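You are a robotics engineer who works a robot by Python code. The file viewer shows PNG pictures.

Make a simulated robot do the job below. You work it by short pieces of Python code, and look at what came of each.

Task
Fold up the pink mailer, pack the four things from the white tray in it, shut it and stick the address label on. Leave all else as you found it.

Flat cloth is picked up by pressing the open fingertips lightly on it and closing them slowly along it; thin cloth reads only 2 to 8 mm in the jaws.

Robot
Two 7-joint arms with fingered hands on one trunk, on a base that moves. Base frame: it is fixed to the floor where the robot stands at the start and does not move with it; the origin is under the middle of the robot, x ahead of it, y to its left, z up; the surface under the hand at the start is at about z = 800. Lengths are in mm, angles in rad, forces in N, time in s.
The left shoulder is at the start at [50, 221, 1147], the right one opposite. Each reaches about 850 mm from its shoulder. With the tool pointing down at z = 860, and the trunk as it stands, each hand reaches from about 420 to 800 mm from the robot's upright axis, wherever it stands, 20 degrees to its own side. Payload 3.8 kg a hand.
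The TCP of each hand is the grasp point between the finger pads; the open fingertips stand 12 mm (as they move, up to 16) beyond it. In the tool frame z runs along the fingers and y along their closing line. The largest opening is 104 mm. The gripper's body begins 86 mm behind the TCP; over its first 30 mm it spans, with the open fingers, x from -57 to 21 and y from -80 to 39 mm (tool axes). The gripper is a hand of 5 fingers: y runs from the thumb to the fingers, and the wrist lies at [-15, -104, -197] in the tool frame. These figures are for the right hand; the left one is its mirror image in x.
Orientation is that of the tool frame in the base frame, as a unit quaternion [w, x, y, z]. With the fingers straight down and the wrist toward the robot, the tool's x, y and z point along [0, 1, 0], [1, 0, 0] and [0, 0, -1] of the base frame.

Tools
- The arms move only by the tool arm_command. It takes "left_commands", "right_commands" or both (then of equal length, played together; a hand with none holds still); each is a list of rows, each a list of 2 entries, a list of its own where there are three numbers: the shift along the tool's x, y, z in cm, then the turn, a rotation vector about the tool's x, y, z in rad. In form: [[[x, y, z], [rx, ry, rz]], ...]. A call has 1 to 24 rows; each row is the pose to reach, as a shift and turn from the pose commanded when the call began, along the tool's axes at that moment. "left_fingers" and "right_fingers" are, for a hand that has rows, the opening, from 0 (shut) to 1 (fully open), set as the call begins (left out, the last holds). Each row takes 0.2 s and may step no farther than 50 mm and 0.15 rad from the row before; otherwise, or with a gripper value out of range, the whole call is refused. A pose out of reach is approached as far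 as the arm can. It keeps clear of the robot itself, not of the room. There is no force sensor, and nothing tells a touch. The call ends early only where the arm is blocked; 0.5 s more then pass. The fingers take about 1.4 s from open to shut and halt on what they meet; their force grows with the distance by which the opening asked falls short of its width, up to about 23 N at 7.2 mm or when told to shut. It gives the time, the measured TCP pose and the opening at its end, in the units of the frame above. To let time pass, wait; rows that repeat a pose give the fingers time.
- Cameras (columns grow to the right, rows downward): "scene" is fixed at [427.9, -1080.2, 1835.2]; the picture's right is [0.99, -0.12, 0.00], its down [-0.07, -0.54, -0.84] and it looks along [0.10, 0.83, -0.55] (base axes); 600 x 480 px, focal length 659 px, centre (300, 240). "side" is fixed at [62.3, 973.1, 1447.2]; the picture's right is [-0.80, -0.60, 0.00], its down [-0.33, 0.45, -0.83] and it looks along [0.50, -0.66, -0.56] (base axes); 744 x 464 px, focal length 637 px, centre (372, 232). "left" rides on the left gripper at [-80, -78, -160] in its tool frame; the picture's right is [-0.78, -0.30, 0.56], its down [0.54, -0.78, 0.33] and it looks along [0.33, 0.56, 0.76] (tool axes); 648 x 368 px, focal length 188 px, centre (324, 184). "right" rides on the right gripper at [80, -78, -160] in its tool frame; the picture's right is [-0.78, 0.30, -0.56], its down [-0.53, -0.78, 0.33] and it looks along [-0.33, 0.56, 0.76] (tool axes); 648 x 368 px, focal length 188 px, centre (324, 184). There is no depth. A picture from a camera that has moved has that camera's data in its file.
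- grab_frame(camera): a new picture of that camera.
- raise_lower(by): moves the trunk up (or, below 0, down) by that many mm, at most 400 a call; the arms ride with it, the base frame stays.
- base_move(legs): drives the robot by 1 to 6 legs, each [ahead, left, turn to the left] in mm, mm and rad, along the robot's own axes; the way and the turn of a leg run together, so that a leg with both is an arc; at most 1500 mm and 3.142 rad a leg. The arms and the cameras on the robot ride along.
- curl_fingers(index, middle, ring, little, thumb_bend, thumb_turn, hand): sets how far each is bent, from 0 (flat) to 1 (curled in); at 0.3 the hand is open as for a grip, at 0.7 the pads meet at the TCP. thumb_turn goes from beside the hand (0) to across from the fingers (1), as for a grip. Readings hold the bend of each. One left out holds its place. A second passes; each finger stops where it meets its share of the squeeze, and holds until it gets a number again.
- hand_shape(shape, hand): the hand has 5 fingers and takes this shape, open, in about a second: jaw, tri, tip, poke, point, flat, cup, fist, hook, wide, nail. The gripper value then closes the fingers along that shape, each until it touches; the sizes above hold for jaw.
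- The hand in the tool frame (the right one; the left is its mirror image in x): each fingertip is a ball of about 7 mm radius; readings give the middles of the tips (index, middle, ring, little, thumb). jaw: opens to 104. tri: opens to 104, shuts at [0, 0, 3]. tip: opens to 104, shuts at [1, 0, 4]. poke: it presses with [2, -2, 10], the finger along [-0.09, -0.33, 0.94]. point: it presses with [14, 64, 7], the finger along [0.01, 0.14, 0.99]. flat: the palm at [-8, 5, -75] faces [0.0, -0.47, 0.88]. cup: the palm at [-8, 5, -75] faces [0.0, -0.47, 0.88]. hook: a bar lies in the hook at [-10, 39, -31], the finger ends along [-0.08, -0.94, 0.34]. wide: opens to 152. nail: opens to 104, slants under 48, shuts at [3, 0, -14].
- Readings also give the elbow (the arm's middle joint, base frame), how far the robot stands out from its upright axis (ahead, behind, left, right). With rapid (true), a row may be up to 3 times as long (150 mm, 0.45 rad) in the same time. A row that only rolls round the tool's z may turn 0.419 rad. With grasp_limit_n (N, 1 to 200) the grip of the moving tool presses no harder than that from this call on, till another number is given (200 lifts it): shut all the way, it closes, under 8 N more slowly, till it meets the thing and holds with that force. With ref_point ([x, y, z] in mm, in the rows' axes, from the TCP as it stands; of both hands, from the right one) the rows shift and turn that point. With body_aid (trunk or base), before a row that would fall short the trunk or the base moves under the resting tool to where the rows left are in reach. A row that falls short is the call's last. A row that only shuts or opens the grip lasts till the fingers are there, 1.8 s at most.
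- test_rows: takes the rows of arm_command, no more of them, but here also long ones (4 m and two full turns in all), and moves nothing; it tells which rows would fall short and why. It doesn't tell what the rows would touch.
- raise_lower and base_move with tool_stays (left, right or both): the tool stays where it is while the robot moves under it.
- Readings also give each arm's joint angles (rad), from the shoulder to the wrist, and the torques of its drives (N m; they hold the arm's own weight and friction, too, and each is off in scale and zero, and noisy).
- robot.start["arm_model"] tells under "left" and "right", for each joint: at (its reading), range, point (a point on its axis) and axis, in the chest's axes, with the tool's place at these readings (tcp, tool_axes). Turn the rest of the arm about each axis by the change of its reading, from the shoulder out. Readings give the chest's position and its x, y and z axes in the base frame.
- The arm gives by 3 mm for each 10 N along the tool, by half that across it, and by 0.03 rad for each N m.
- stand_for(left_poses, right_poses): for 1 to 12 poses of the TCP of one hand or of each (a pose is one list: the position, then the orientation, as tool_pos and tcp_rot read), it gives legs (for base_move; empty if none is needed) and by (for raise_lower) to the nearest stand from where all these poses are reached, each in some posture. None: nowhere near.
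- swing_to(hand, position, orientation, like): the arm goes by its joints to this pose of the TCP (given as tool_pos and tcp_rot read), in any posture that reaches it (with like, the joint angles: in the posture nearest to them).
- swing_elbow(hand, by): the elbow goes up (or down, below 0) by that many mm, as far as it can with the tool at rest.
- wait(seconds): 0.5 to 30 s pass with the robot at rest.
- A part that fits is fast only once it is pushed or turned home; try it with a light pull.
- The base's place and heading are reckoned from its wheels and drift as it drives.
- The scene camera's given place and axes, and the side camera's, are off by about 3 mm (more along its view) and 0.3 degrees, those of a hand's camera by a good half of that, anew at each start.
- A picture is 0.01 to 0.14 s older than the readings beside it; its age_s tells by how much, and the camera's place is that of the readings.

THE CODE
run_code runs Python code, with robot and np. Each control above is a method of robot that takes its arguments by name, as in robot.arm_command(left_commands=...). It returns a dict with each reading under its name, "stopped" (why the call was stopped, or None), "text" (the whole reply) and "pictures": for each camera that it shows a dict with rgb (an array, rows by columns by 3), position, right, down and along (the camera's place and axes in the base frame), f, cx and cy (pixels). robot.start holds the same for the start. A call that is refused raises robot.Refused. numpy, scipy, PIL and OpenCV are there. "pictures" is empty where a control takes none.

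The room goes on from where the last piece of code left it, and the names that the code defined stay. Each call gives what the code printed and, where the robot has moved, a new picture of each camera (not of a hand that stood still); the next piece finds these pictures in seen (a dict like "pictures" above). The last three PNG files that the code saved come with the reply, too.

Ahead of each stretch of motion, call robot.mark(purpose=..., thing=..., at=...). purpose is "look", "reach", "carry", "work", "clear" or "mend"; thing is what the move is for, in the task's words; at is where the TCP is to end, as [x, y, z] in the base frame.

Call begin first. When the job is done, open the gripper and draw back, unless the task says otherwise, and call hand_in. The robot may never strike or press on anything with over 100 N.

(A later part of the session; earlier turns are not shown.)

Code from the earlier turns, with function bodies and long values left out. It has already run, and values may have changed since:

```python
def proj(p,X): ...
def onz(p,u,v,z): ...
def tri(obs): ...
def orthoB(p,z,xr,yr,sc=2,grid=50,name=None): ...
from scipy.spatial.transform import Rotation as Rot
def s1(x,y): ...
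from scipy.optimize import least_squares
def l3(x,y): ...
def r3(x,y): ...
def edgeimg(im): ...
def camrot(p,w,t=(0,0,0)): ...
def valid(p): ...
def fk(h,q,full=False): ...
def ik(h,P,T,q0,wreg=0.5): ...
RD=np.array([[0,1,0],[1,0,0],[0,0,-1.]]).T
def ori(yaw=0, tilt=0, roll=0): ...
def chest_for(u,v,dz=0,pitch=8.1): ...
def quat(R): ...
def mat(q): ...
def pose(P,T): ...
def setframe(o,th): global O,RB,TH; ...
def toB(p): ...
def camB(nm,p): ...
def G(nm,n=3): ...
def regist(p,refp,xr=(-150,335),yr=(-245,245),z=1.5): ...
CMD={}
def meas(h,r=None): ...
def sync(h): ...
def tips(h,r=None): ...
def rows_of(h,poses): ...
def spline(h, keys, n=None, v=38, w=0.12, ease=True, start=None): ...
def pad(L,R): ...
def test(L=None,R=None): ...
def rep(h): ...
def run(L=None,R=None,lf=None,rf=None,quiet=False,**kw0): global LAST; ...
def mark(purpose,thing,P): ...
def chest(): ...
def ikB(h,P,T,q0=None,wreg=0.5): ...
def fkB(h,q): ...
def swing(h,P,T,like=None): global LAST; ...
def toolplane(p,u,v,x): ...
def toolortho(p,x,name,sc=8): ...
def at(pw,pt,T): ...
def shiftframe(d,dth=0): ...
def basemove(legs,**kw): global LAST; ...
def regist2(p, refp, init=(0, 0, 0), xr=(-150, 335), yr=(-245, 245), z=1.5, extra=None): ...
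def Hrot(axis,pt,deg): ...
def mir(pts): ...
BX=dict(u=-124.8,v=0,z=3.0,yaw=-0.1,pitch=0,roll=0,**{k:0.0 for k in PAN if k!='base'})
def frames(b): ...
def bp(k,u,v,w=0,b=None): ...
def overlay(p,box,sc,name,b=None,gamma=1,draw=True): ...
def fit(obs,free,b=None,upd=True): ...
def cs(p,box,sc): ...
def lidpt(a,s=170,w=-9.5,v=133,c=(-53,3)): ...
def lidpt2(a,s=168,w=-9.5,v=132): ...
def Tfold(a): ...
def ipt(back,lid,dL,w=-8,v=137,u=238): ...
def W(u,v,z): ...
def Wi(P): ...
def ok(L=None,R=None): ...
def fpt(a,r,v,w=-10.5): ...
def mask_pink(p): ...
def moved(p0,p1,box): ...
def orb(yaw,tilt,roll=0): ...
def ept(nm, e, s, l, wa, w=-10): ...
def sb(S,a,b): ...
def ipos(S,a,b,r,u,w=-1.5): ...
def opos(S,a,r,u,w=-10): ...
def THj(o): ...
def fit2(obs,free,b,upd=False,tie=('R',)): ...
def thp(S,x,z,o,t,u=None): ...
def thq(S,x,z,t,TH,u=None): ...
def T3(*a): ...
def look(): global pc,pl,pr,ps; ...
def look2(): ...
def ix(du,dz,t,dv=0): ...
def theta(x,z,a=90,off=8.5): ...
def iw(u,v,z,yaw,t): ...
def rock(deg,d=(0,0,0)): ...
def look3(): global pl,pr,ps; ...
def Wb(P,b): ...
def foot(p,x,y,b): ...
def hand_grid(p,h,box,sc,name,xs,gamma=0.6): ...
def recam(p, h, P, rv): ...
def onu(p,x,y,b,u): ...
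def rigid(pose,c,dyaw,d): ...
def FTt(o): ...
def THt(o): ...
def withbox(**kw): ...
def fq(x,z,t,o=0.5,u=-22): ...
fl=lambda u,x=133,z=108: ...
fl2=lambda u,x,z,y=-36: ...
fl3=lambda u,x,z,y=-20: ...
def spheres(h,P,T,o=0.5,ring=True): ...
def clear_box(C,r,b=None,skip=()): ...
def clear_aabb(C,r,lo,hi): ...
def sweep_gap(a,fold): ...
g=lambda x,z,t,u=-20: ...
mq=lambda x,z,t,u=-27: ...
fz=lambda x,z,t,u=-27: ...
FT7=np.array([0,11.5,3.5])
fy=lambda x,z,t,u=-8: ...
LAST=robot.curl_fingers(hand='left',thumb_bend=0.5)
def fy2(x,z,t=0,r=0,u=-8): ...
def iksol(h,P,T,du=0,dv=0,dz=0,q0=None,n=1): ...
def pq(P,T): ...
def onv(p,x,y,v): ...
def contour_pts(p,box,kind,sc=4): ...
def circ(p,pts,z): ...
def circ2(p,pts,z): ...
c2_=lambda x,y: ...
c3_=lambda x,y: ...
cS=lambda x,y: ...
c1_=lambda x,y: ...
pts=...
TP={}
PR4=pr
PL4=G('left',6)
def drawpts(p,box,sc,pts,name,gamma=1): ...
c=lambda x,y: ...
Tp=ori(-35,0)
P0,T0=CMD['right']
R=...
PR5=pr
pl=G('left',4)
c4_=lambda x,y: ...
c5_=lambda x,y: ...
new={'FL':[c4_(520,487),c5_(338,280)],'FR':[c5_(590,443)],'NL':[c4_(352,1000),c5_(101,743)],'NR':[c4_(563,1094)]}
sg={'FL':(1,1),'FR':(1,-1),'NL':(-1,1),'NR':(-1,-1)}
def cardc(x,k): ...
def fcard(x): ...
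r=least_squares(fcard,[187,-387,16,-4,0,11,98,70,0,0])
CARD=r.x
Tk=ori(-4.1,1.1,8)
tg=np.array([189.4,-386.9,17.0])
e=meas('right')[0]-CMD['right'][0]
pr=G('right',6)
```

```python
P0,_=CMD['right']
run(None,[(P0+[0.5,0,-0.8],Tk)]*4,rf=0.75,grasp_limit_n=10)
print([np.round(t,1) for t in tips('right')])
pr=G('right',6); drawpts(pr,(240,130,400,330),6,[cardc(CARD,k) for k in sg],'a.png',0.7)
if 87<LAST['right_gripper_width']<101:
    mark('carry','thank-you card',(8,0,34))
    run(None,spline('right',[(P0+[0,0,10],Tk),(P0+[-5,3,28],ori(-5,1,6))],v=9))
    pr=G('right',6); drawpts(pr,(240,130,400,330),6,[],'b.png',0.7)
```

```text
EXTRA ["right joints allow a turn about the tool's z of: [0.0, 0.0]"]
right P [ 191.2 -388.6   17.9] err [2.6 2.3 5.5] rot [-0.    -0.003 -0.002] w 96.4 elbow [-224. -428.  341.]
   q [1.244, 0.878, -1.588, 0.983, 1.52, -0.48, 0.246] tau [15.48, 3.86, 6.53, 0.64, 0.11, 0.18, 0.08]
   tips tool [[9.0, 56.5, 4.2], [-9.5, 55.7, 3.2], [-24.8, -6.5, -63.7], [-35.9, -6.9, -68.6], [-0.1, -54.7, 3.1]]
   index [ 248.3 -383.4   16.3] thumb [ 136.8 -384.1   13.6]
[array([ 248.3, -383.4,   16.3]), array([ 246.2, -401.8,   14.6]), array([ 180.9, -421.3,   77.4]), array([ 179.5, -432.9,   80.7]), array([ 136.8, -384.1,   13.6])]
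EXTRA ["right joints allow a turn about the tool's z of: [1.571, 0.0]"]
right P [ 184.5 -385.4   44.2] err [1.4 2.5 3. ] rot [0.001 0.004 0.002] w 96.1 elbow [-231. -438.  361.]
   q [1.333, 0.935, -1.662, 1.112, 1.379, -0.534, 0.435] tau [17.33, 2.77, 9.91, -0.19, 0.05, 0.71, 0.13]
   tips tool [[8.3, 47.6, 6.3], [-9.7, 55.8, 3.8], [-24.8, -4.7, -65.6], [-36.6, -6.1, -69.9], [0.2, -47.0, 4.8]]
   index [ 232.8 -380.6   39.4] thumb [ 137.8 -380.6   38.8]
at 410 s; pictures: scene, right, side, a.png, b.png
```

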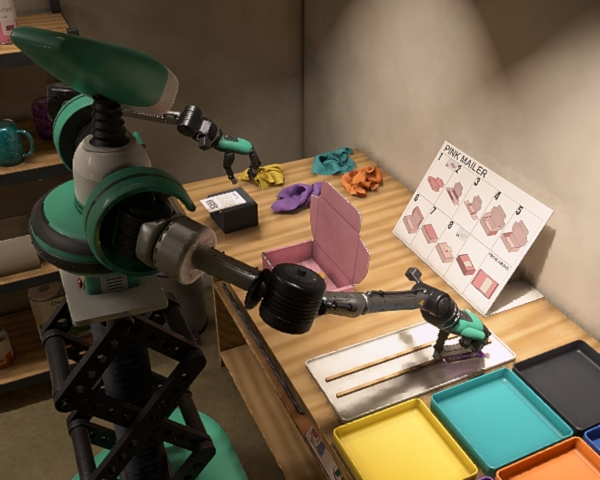

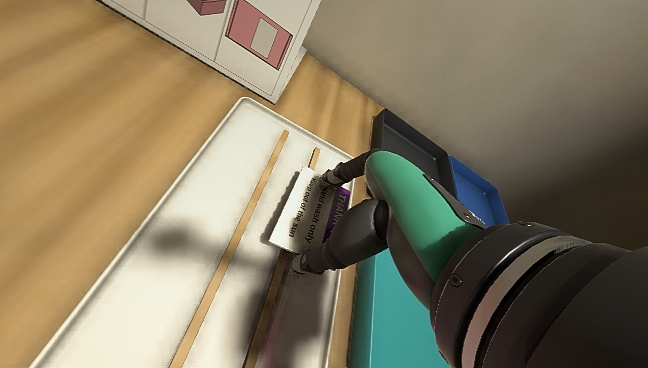

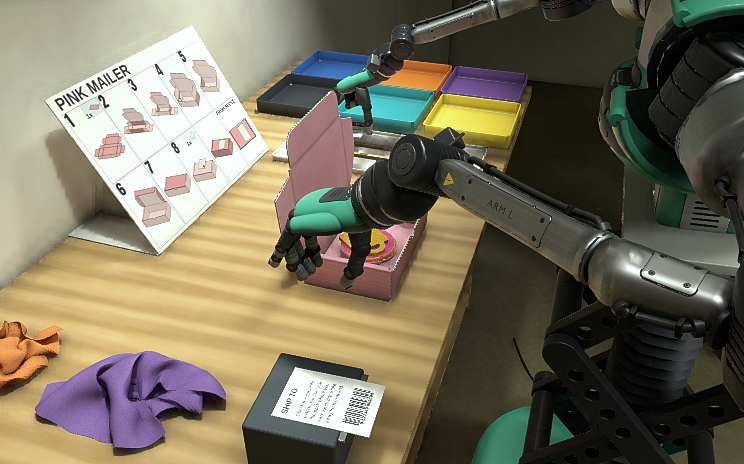

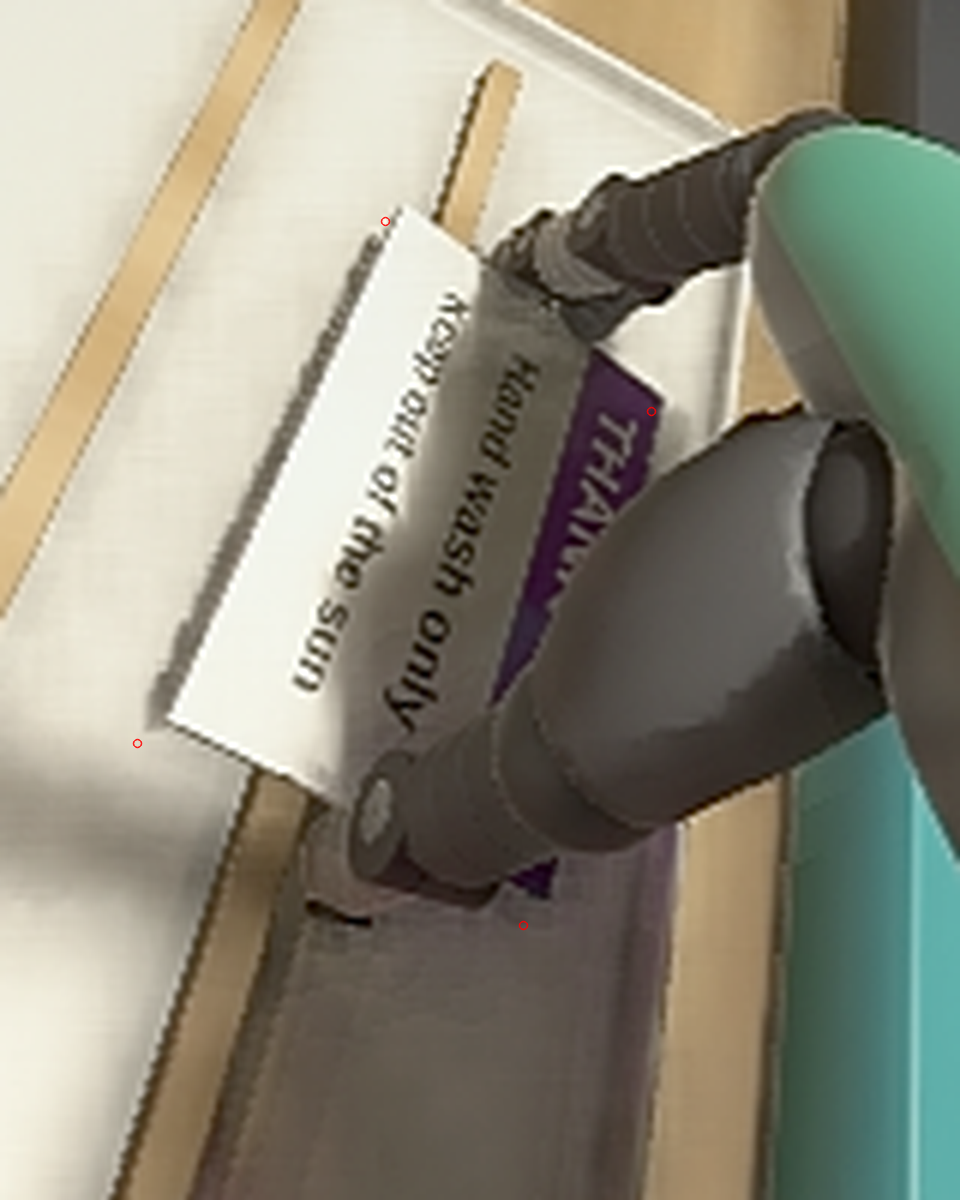

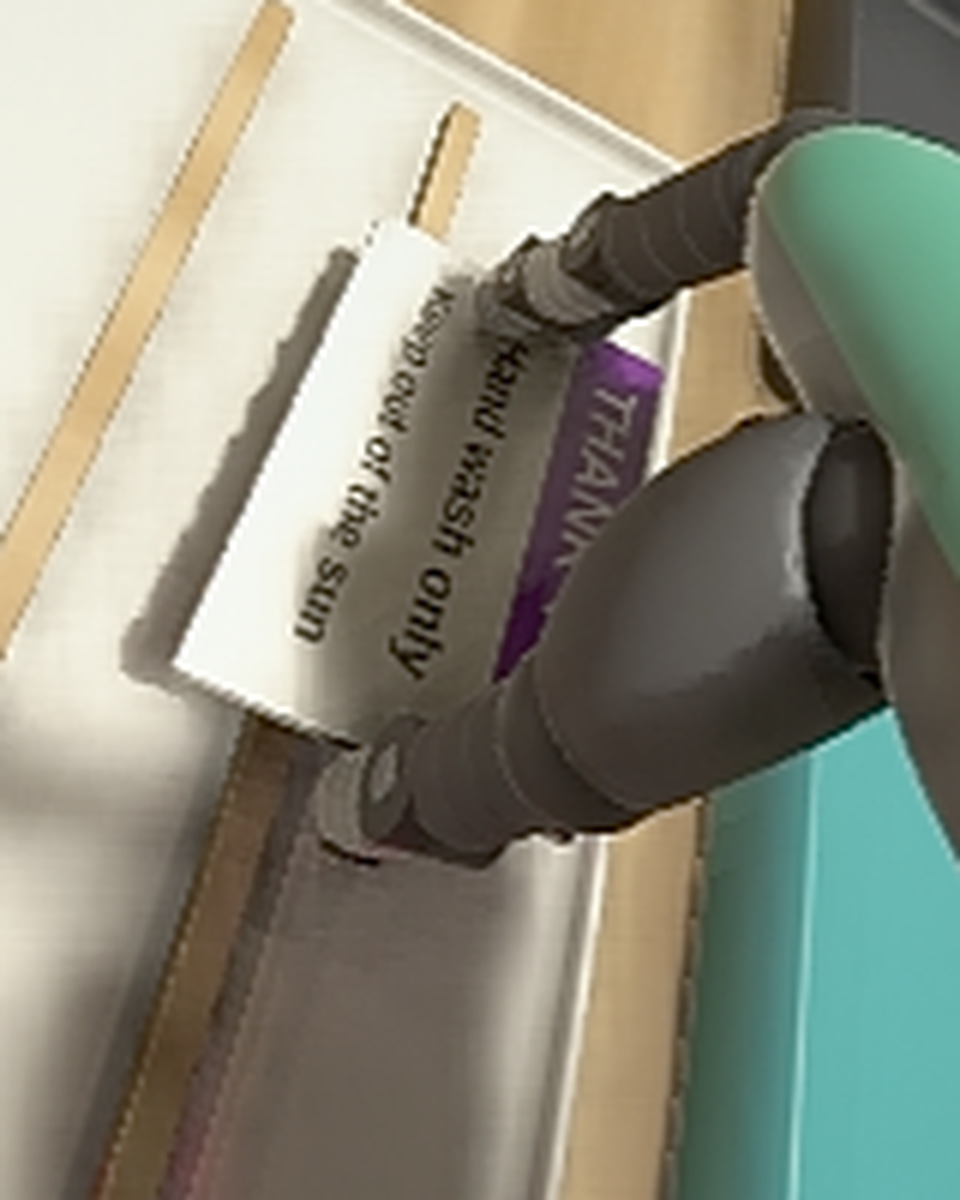

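```python
ps=G('scene',8);pd=G('side',8)
overlay(ps,(420,315,500,385),13,'a.png',draw=False,gamma=0.8);overlay(pd,(335,95,405,160),14,'b.png',draw=False,gamma=0.8)
c6=lambda x,y:(240+x/6,130+y/6)
ob={'FL':c6(385,215),'FR':c6(663,368),'NL':c6(172,663)}
def f6(x): return np.concatenate([proj(pr,cardc(np.r_[x,98.9,68.7],k))-ob[k] for k in ob])
for z0,p0 in ((40,5),(40,-5)):
    r=least_squares(f6,[187,-385,z0,-4,p0,7]);print(np.round(r.x,1),np.round(r.fun,1))
print([np.round(t,1) for t in tips('right')])
```

```text
[ 196.5 -387.2   32.2   -5.1    3.1   -4. ] [ 0. -0.  0.  0. -0. -0.]
[ 196.5 -387.2   32.2   -5.1    3.1   -4. ] [-0.  0. -0. -0.  0.  0.]
[array([ 232.8, -380.6,   39.4]), array([ 239.3, -399.4,   40.1]), array([ 176.2, -416.3,  106.8]), array([ 173.7, -428.3,  109.8]), array([ 137.8, -380.6,   38.8])]
at 410 s; pictures: a.png, b.png
```

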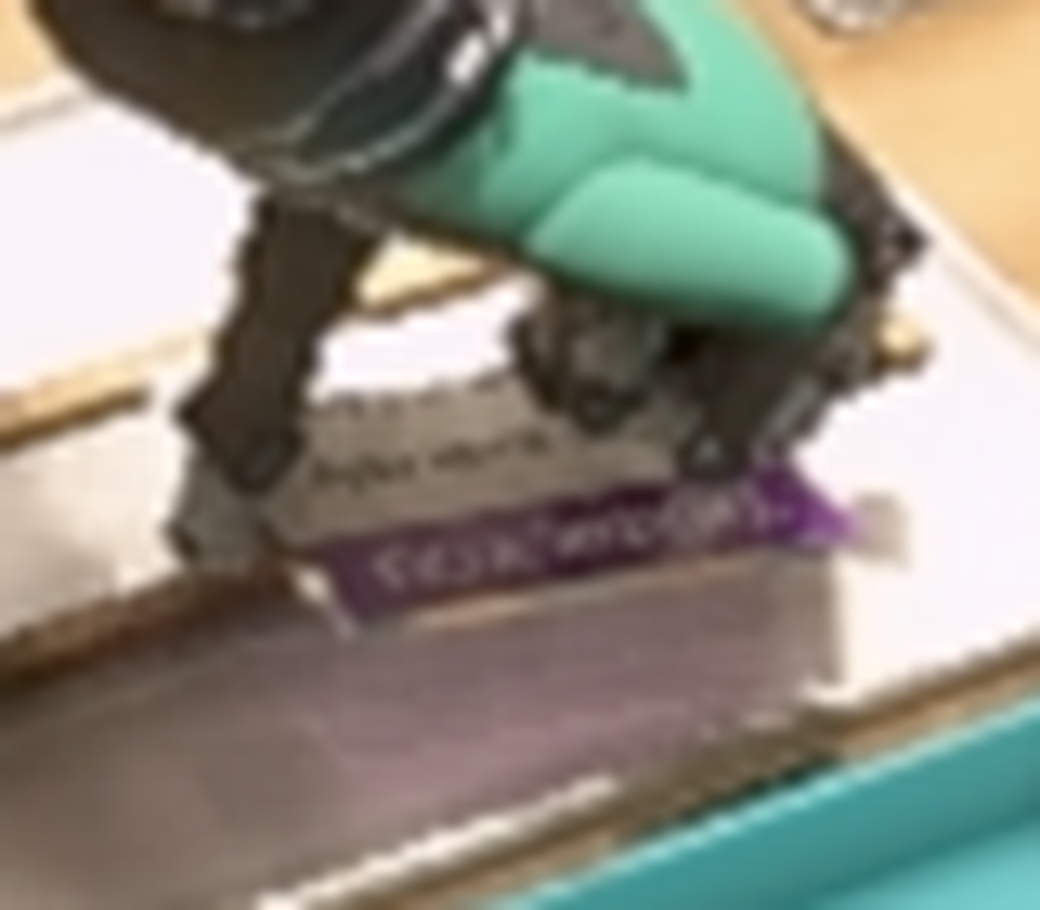

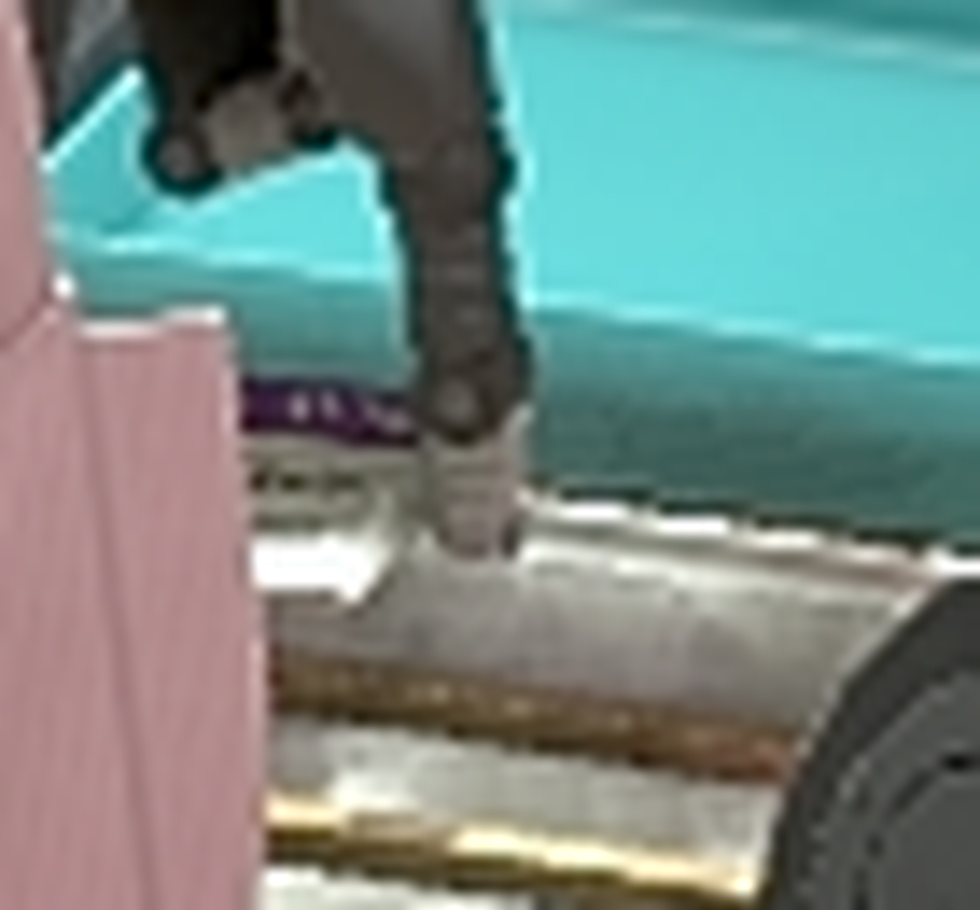

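```python
obs=[(pr,*c6(385,215),'FL'),(pr,*c6(663,368),'FR'),(pr,*c6(172,663),'NL'),(ps,420+862/13,315+532/13,'FR'),(ps,420+358/13,315+632/13,'NR'),(pd,335+352/14,95+598/14,'NL')]
def f6(x):
    out=[]
    for p,a_,b2,k in obs:
        X=cardc(np.r_[x,98.9,68.7],k)
        out+=list((proj(p,X)-[a_,b2]) if p is pr else 0.7*(proj(p,X-[1.3,2.1,0])-[a_,b2]))
    return np.array(out)
r=least_squares(f6,[187,-385,40,-4,0,0]);print(np.round(r.x,1),np.round(r.fun,1))
Rc_=Rot.from_euler('ZYX',r.x[3:6],degrees=True).as_matrix()
print([np.round(Rc_.T@(t-r.x[:3]),1) for t in tips('right')[[0,1,4]]])
pr7=G('right',6); drawpts(pr7,(290,150,370,290),8,[],'a.png',0.6)
```

```text
[ 195.3 -386.3   36.1   -5.2    5.3   -4.4] [-0.3 -0.1  0.3 -0.   0.  -0.2  0.1  0.3 -0.2  0.2  0.5 -0.1]
[array([36.4,  8.5,  7.5]), array([44.5, -9.7,  7.5]), array([-57.7,   0.6,  -2.6])]
at 410 s; pictures: a.png
```

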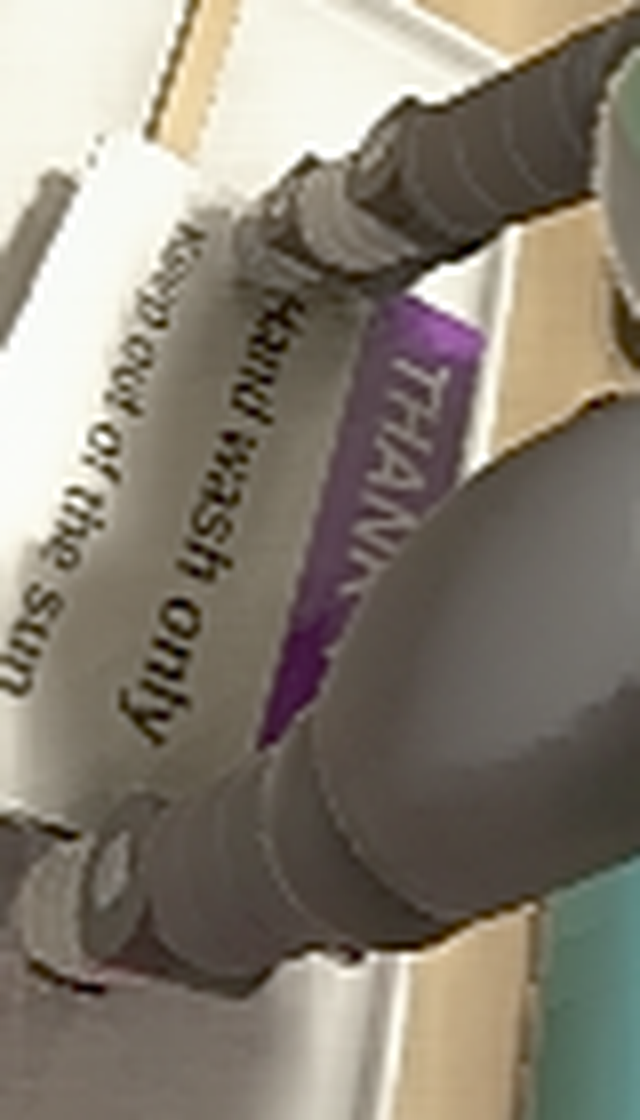

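```python
Pm,Tm_=meas('right'); cardT=(Tm_.T@(r.x[:3]-Pm),Tm_.T@Rc_); print(np.round(cardT[0],1))
def cardpose(c,yaw,f=1.0):
    T=Rot.from_euler('z',yaw,degrees=True).as_matrix()@cardT[1].T
    return (np.array(c,float)-T@cardT[0],T)
for y in (-50,-60,-70):
    P,T=cardpose((8,0,30),y); q,e,m=iksol('right',P,T); print(y,np.round(P),round(e),round(m,2),np.round(T[:,2],2),round(clear_box(*spheres('right',P,T,1.0),skip=('base',))[0]))
ref=np.asarray(pr7['rgb']).copy()
R=spline('right',[cardpose((140,-358,62),-12),cardpose((45,-335,88),-26)],v=26,w=0.08)
if ok(None,R): run(None,R)
pr=G('right',6); Pm2,Tm2=meas('right')
drawpts(pr,(240,130,400,330),6,[Pm2+Tm2@(cardT[0]+cardT[1]@[a_*49.45,b2*34.35,0]) for a_,b2 in sg.values()],'a.png',0.7)
```

```text
[-0.9 10.7  8.2]
-50 [ 0.  8. 37.] 0 0.15 [ 0.21  0.04 -0.98] 16
-60 [ 2. 10. 37.] 0 0.09 [ 0.21 -0.   -0.98] 25
-70 [ 3. 11. 37.] 0 0.06 [ 0.21 -0.04 -0.98] 25
EXTRA ["right joints allow a turn about the tool's z of: [1.92, -0.524]"]
right P [  35.1 -327.7   98.2] err [0.7 2.8 3.2] rot [-0.001 -0.004  0.004] w 96.1 elbow [-346. -507.  389.]
   q [1.197, 1.401, -1.559, 2.093, 0.471, -0.932, 1.644] tau [11.24, 4.01, 10.26, 1.4, -0.45, 0.34, 0.13]
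   tips tool [[8.3, 47.6, 6.3], [-8.8, 55.5, 3.7], [-24.8, -4.7, -65.6], [-36.6, -6.1, -69.9], [0.2, -47.0, 4.8]]
   index [  82.2 -340.3   98.8] thumb [  -6.  -306.5   88.3]
at 413 s; pictures: scene, right, side, a.png
```

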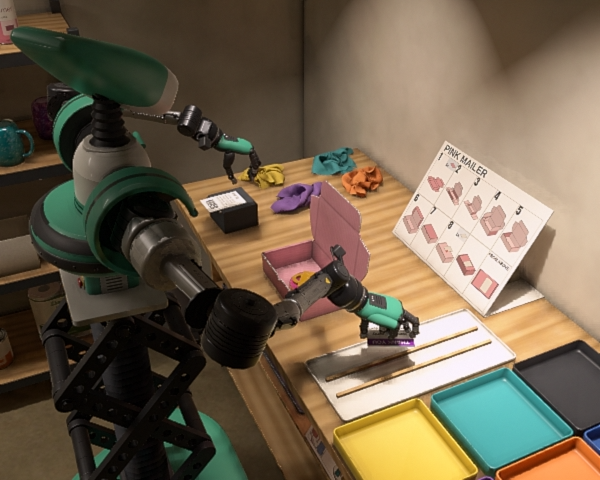

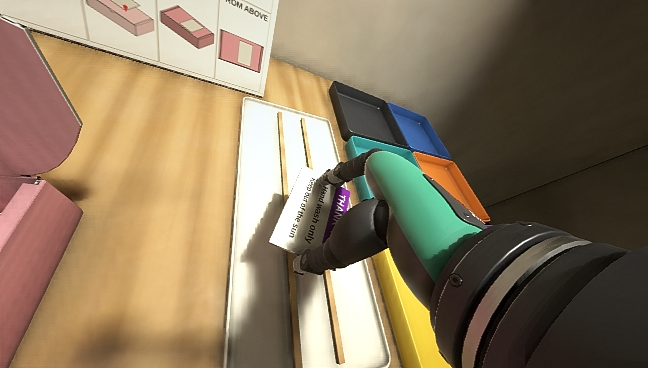

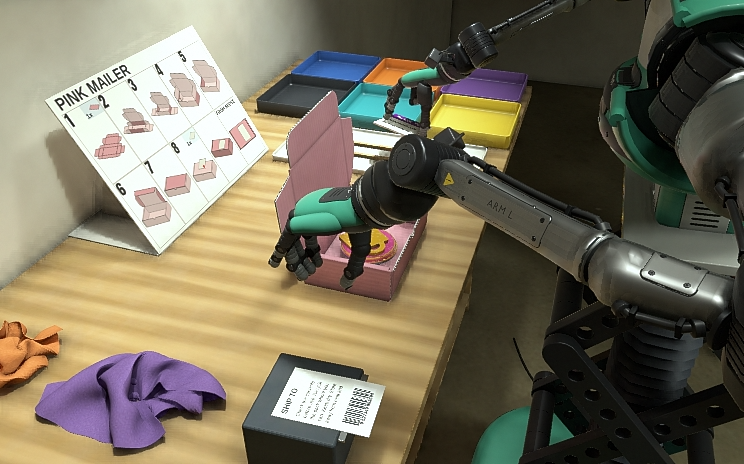

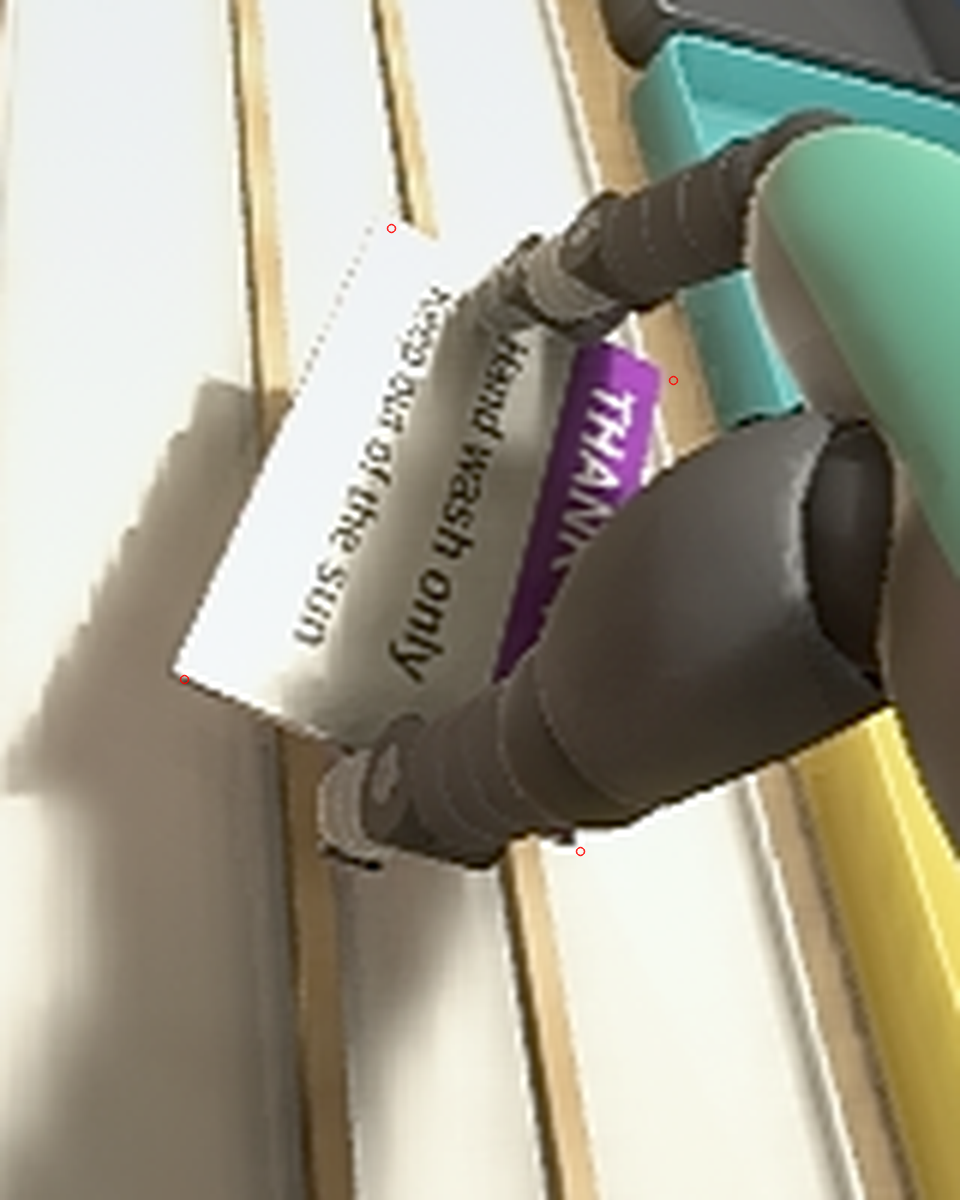

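```python
R=spline('right',[cardpose((12,-240,94),-35),cardpose((4,-110,94),-47),cardpose((6,-15,88),-56),cardpose((8,-3,58),-58),cardpose((8,-3,28),-58)],v=28,w=0.08)
print([round(clear_box(*spheres('right',*r_,0.9),skip=('base',))[0]) for r_ in R])
if ok(None,R): run(None,R)
pr=G('right',4);pl=G('left',4);overlay(pr,(150,60,450,368),3.3,'a.png',draw=False,gamma=0.8);overlay(pl,(400,0,648,220),4.5,'b.png',draw=False)
```

```text
[140, 136, 116, 90, 64, 39, 22, 23, 35, 31, 30, 35, 34, 32, 28, 23]
EXTRA ["right joints allow a turn about the tool's z of: [0.698, -2.618]"]
right P [ 3.  10.1 36.2] err [1.6 3.6 1.2] rot [-0.004  0.003  0.002] w 96.4 elbow [-157. -230.  284.]
   q [1.164, 0.124, -1.684, 1.545, 0.51, -1.915, 2.501] tau [15.35, -1.8, 8.59, 2.93, -0.55, -0.28, 0.23]
   tips tool [[8.3, 47.6, 6.3], [-9.4, 56.7, 5.4], [-24.8, -4.7, -65.6], [-36.6, -6.1, -69.9], [1.3, -46.8, 4.9]]
   index [ 36.2 -25.6  36.7] thumb [-19.5  50.3  26.5]
at 416 s; pictures: scene, right, side, a.png, b.png
```

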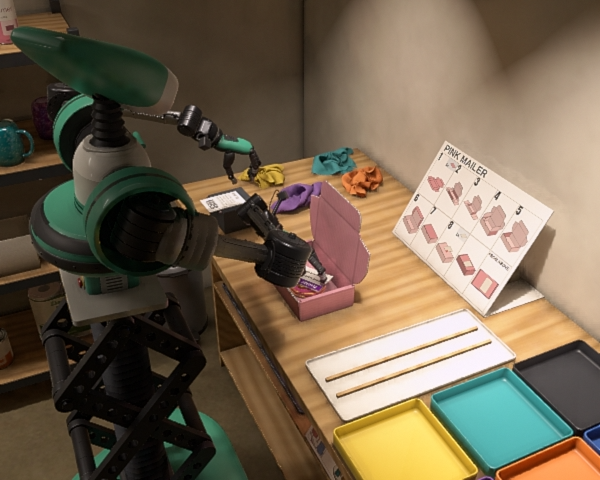

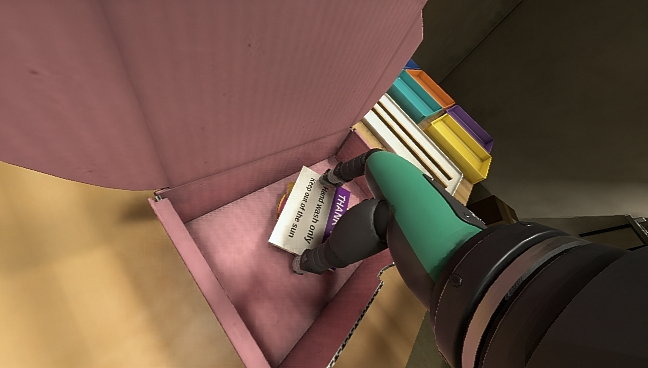

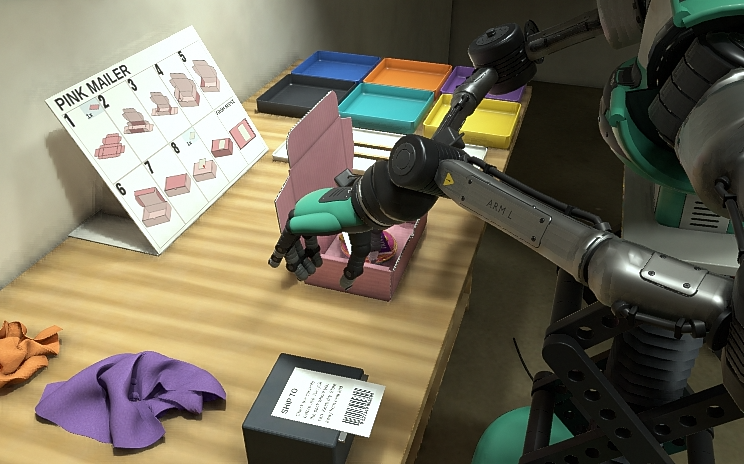

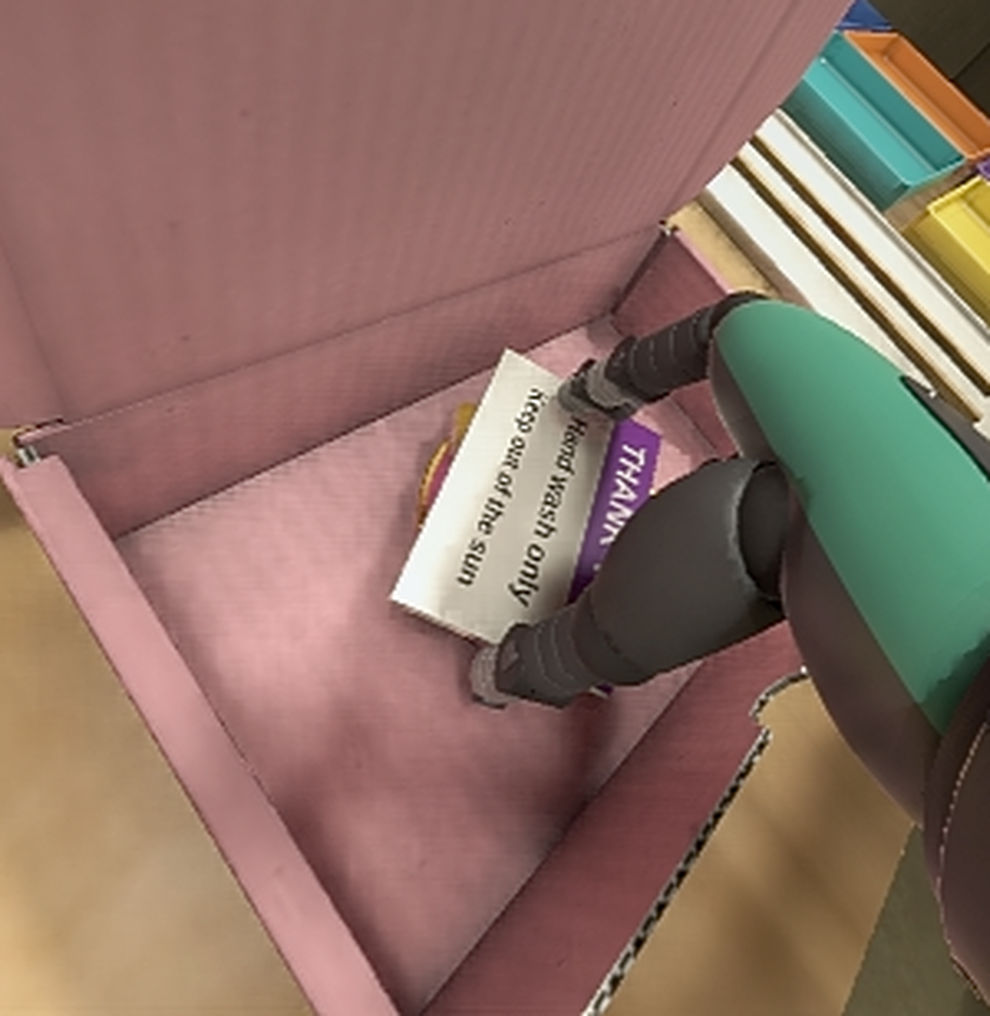

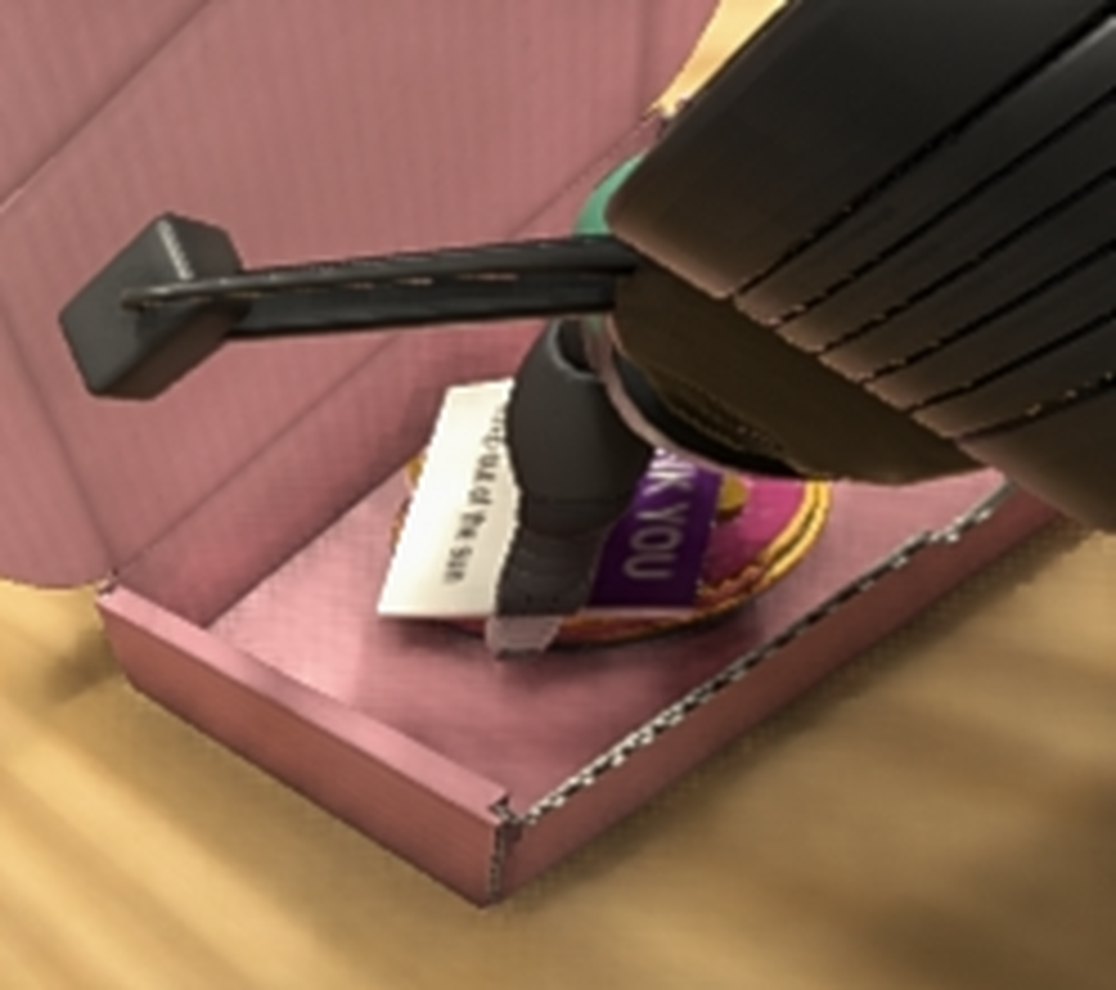

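```python
def iksol2(h,P,T,du=0,dv=0,dz=0):
    best=None
    seeds=[LAST[h+'_joint angles'],[1.4,0.6,-1.8,1.6,0.8,-0.9,1.0],[1.0,0.8,-1.0,1.8,0,0,0],[0.3,0.5,-0.5,1.9,0.5,0.5,0],[1.4,1.0,-1.8,1.8,-0.8,0.9,2.0]]
    for q0 in seeds[:3]:
        q,e,m=iksol(h,P,T,du,dv,dz,q0=q0)
        if best is None or (e<1,m)>(best[1]<1,best[2]) and e<1 or (best[1]>=1 and e<best[1]): best=(q,e,m)
    return best
HZ=np.array([75.6,62.0])
def lidp(a,n,x,phi):
    s,c=np.sin(np.radians(phi)),np.cos(np.radians(phi))
    return W(HZ[0]-a*s-n*c,x,HZ[1]+a*c-n*s)
def Rlid(phi): return Rot.from_euler('z',BX['yaw'],degrees=True).as_matrix()@Rot.from_euler('y',-phi,degrees=True).as_matrix()
def Tflap(sd,psi,lam,phi):
    return Rlid(phi)@Rot.from_euler('z',sd*psi,degrees=True).as_matrix()@Rot.from_euler('x',-sd*lam,degrees=True).as_matrix()@RD
PIN=np.array([0,0,3.])
def flappose(sd,th,psi,lam,phi,a=108,d=36):
    t=np.radians(th); return at(lidp(a,d*np.sin(t),sd*(105+d*np.cos(t)),phi),PIN,Tflap(sd,psi,lam,phi))
def tuckpose(tau,phi,tilt,x=-45,d=38):
    t=np.radians(tau); return at(lidp(139+d*np.cos(t),d*np.sin(t),x,phi),PIN,orb(0,tilt))
print(np.round(Tflap(1,0,45,0),2))
poses=[('right','T0',tuckpose(0,-4,30)),('right','T1',tuckpose(75,-5,68)),('right','T2',tuckpose(130,-12,78)),
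('left','hold',at(W(0,112,70),FT7,orb(-60,0)))]
for h,sd in (('left',1),('right',-1)):
    poses+=[(h,'F0',flappose(sd,0,25,55,-4)),(h,'F1',flappose(sd,92,68,55,0)),(h,'F2',flappose(sd,92,68,42,40))]
poses+=[('left','lab',(np.array([-128,381,73.]),ori(-4,60))),('left','lab80',(np.array([-128,381,73.]),ori(-4,80))),('left','put',(np.array([-40,0,77.]),ori(0,55))),('right','close',(np.array([-70,-20,85.]),ori(0,30)))]
for du in (0,-80,-160,-230):
    print(du,' '.join(f'{h[0]}{nm}:{e:.0f}/{m:.2f}' for h,nm,(P,T) in poses for q,e,m in [iksol2(h,P,T,du)]))
```

```text
[[-0.01  1.    0.01]
 [ 0.71  0.01 -0.71]
 [-0.71  0.   -0.71]]
0 rT0:0/0.41 rT1:0/0.46 rT2:0/0.74 lhold:0/0.58 lF0:0/0.45 lF1:0/0.19 lF2:0/0.52 rF0:0/0.46 rF1:0/0.20 rF2:0/0.52 llab:0/0.53 llab80:0/0.28 lput:0/0.61 rclose:0/0.29
-80 rT0:0/0.72 rT1:0/0.71 rT2:0/0.53 lhold:0/0.93 lF0:0/0.76 lF1:0/0.24 lF2:0/0.33 rF0:0/0.78 rF1:0/0.25 rF2:0/0.29 llab:0/0.65 llab80:0/0.55 lput:0/0.74 rclose:0/0.46
-160 rT0:0/0.84 rT1:0/0.72 rT2:0/0.71 lhold:0/0.99 lF0:0/1.16 lF1:0/0.28 lF2:0/0.09 rF0:0/1.16 rF1:0/0.30 rF2:0/0.07 llab:0/0.81 llab80:0/0.79 lput:0/0.64 rclose:0/0.69
-230 rT0:0/0.64 rT1:0/0.69 rT2:0/0.40 lhold:0/0.29 lF0:0/0.83 lF1:0/0.33 lF2:0/0.03 rF0:0/0.78 rF1:0/0.33 rF2:0/0.03 llab:0/1.00 llab80:0/0.96 lput:0/0.59 rclose:0/0.83
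at 416 s; pictures: none, as the robot has not moved
```

```python
CMD['right']=(CMD['right'][0]+[1,3,0],CMD['right'][1]); CMD['left']=(CMD['left'][0]+[0.5,3.4,0.8],CMD['left'][1])
overlay(PL4,(330,0,648,220),4,'a.png',draw=False,gamma=0.9)
pr=G('right',6); overlay(pr,(0,0,480,368),2.7,'b.png',gamma=0.9)
pd=G('side',6); overlay(pd,(250,80,450,310),4.5,'c.png')
```

```text
at 416 s; pictures: a.png, b.png, c.png
```

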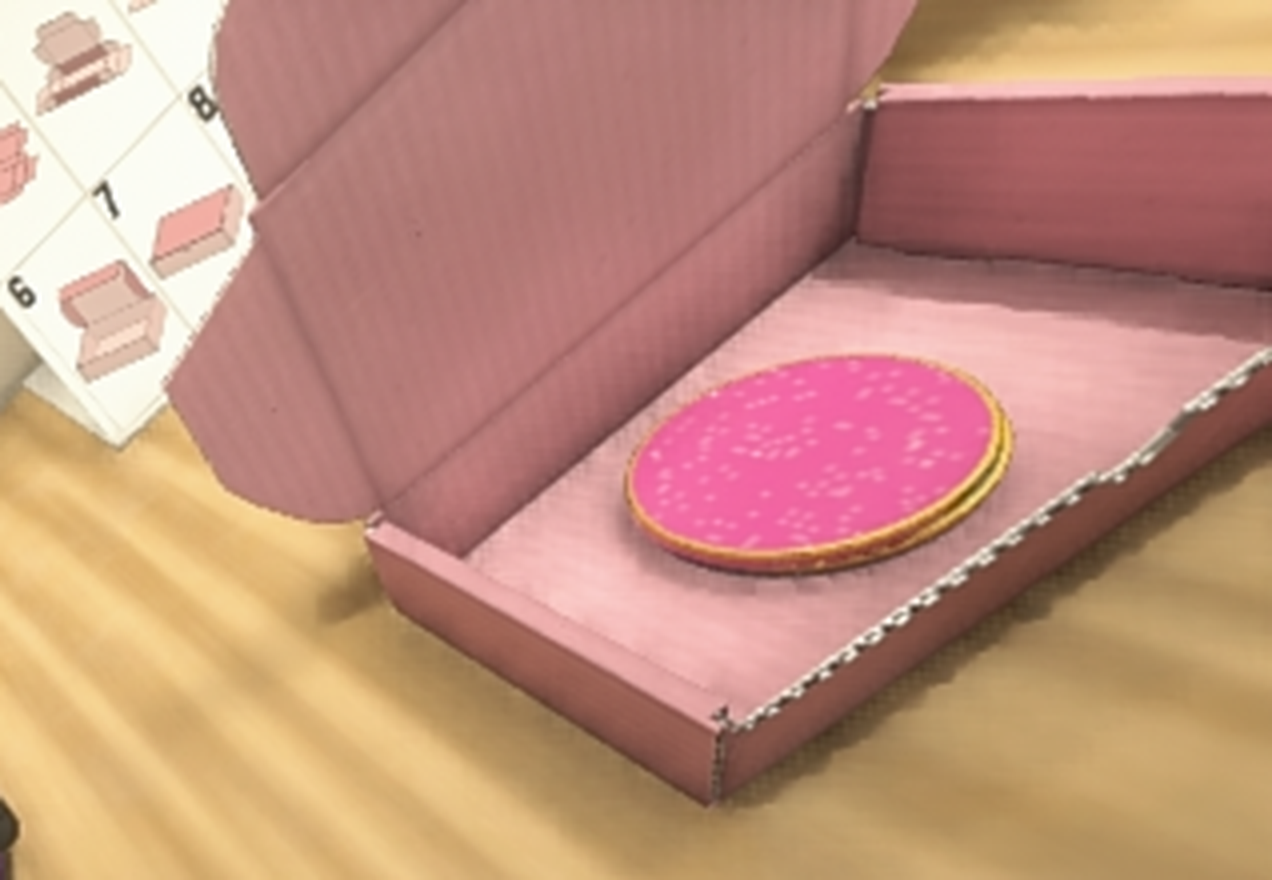

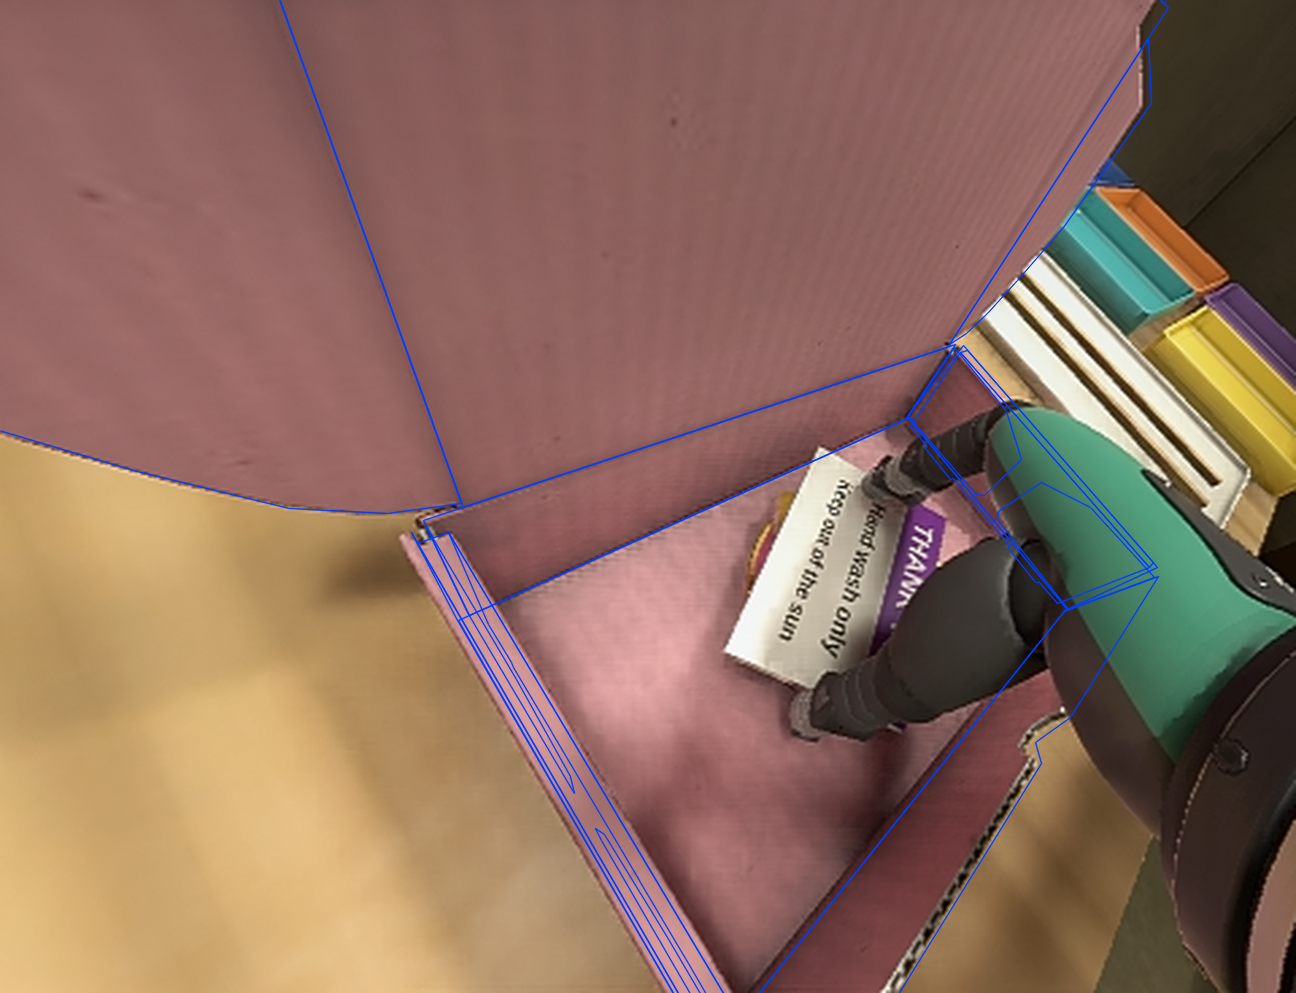

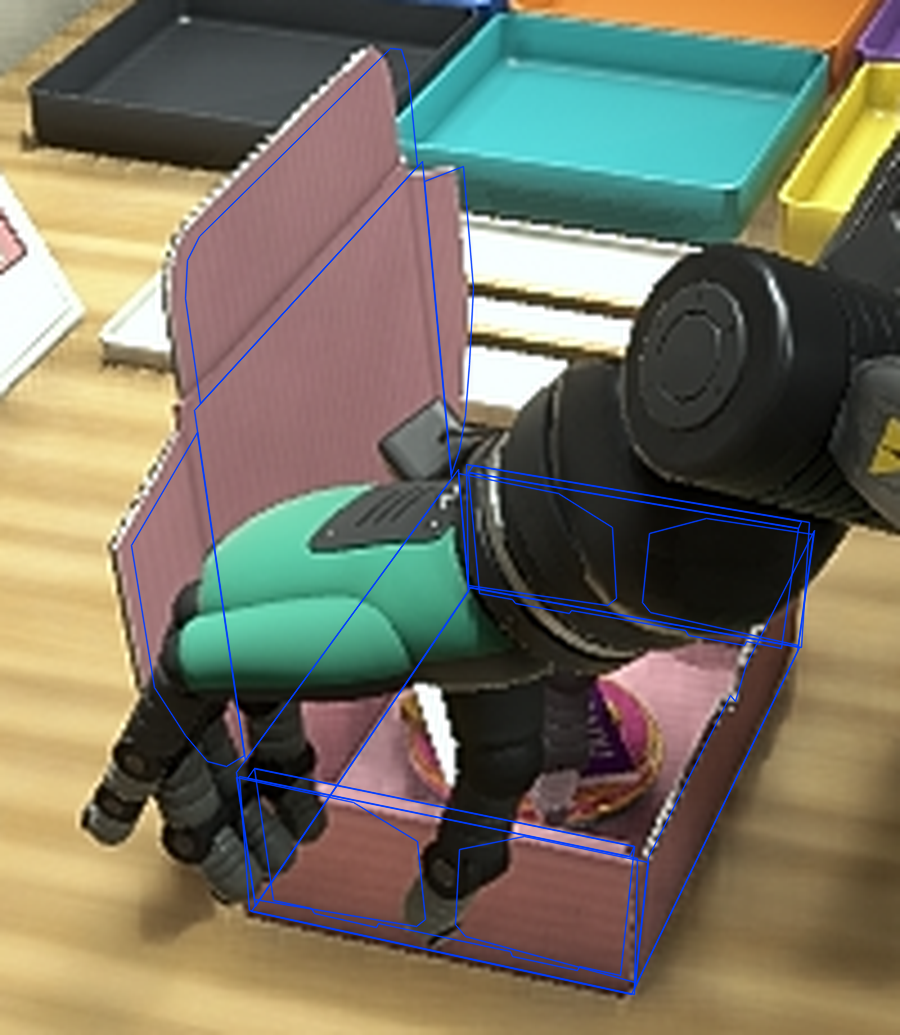

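```python
BX.update(u=3,v=1,yaw=0.5,lid=-1.2,back=86.5,front=87.5)
def tuckpose(tau,phi,tilt,x=-45,d=34):
    t=np.radians(tau); return at(lidp(139+d*np.cos(t),d*np.sin(t),x,phi),PIN,orb(0,tilt))
P0,T0=CMD['right']
R1=[CMD['right']]*2+spline('right',[(P0+[-2,0,22],T0),(P0+[-6,-3,62],T0)],v=30,ease=False)
Pt,Tt=tuckpose(0,-4.7,22)
R2=spline('right',[(np.array([-5,-20,180.]),ori(-35,10)),(np.array([30,-40,272.]),ori(-8,20)),(Pt+[-8,0,45],Tt),(Pt+[0,0,24],Tt)],v=36,start=R1[-1])
hold=lambda z,y=-78,x=112.5,u=0: at(W(u,x,z),FT7,orb(y,0))
L2=spline('left',[(np.array([-25,240,160.]),ori(-38,6)),hold(105,-70,140),hold(78),hold(66.5)],v=32)
print(len(R2),len(L2))
print([round(clear_box(*spheres('right',*r_,1.0),skip=('base',))[0]) for r_ in R1],[round(clear_box(*spheres('right',*r_,0.4),skip=('base',))[0]) for r_ in R2])
print([round(clear_box(*spheres('left',*r_,0.2,False),skip=('base',))[0]) for r_ in L2])
def handgap(l,r_,ol=0.3,orr=0.3):
    A,ra=spheres('left',*l,ol);Bq,rb=spheres('right',*r_,orr)
    return round((np.linalg.norm(A[:,None]-Bq[None],axis=2)-ra[:,None]-rb[None]).min())
print([handgap(l,r_) for l,r_ in zip(*pad(L2,R2))])
# test the whole tuck fold too
RT=[tuckpose(t,p,ti) for t,p,ti in [(0,-4.7,22),(20,-7,38),(40,-8,52),(60,-9,62),(80,-10,70),(105,-11,75),(132,-12,78)]]
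print(ok([CMD['left']]*len(R1)+L2,R1+R2))
print(ok([L2[len(L2)//2],L2[-1]]+[L2[-1]]*7,[R2[3],R2[-1]]+RT),[handgap(L2[-1],r_) for r_ in RT])
```

```text
12 12
[22, 22, 24, 30, 37] [52, 51, 51, 50, 50, 48, 43, 40, 34, 25, 25, 19]
[149, 135, 121, 107, 93, 74, 56, 35, 25, 22, 6, -6]
[96, 101, 110, 112, 114, 114, 122, 132, 143, 159, 158, 156]
True
True [145, 121, 103, 99, 94, 82, 71]
at 416 s; pictures: scene, side
```

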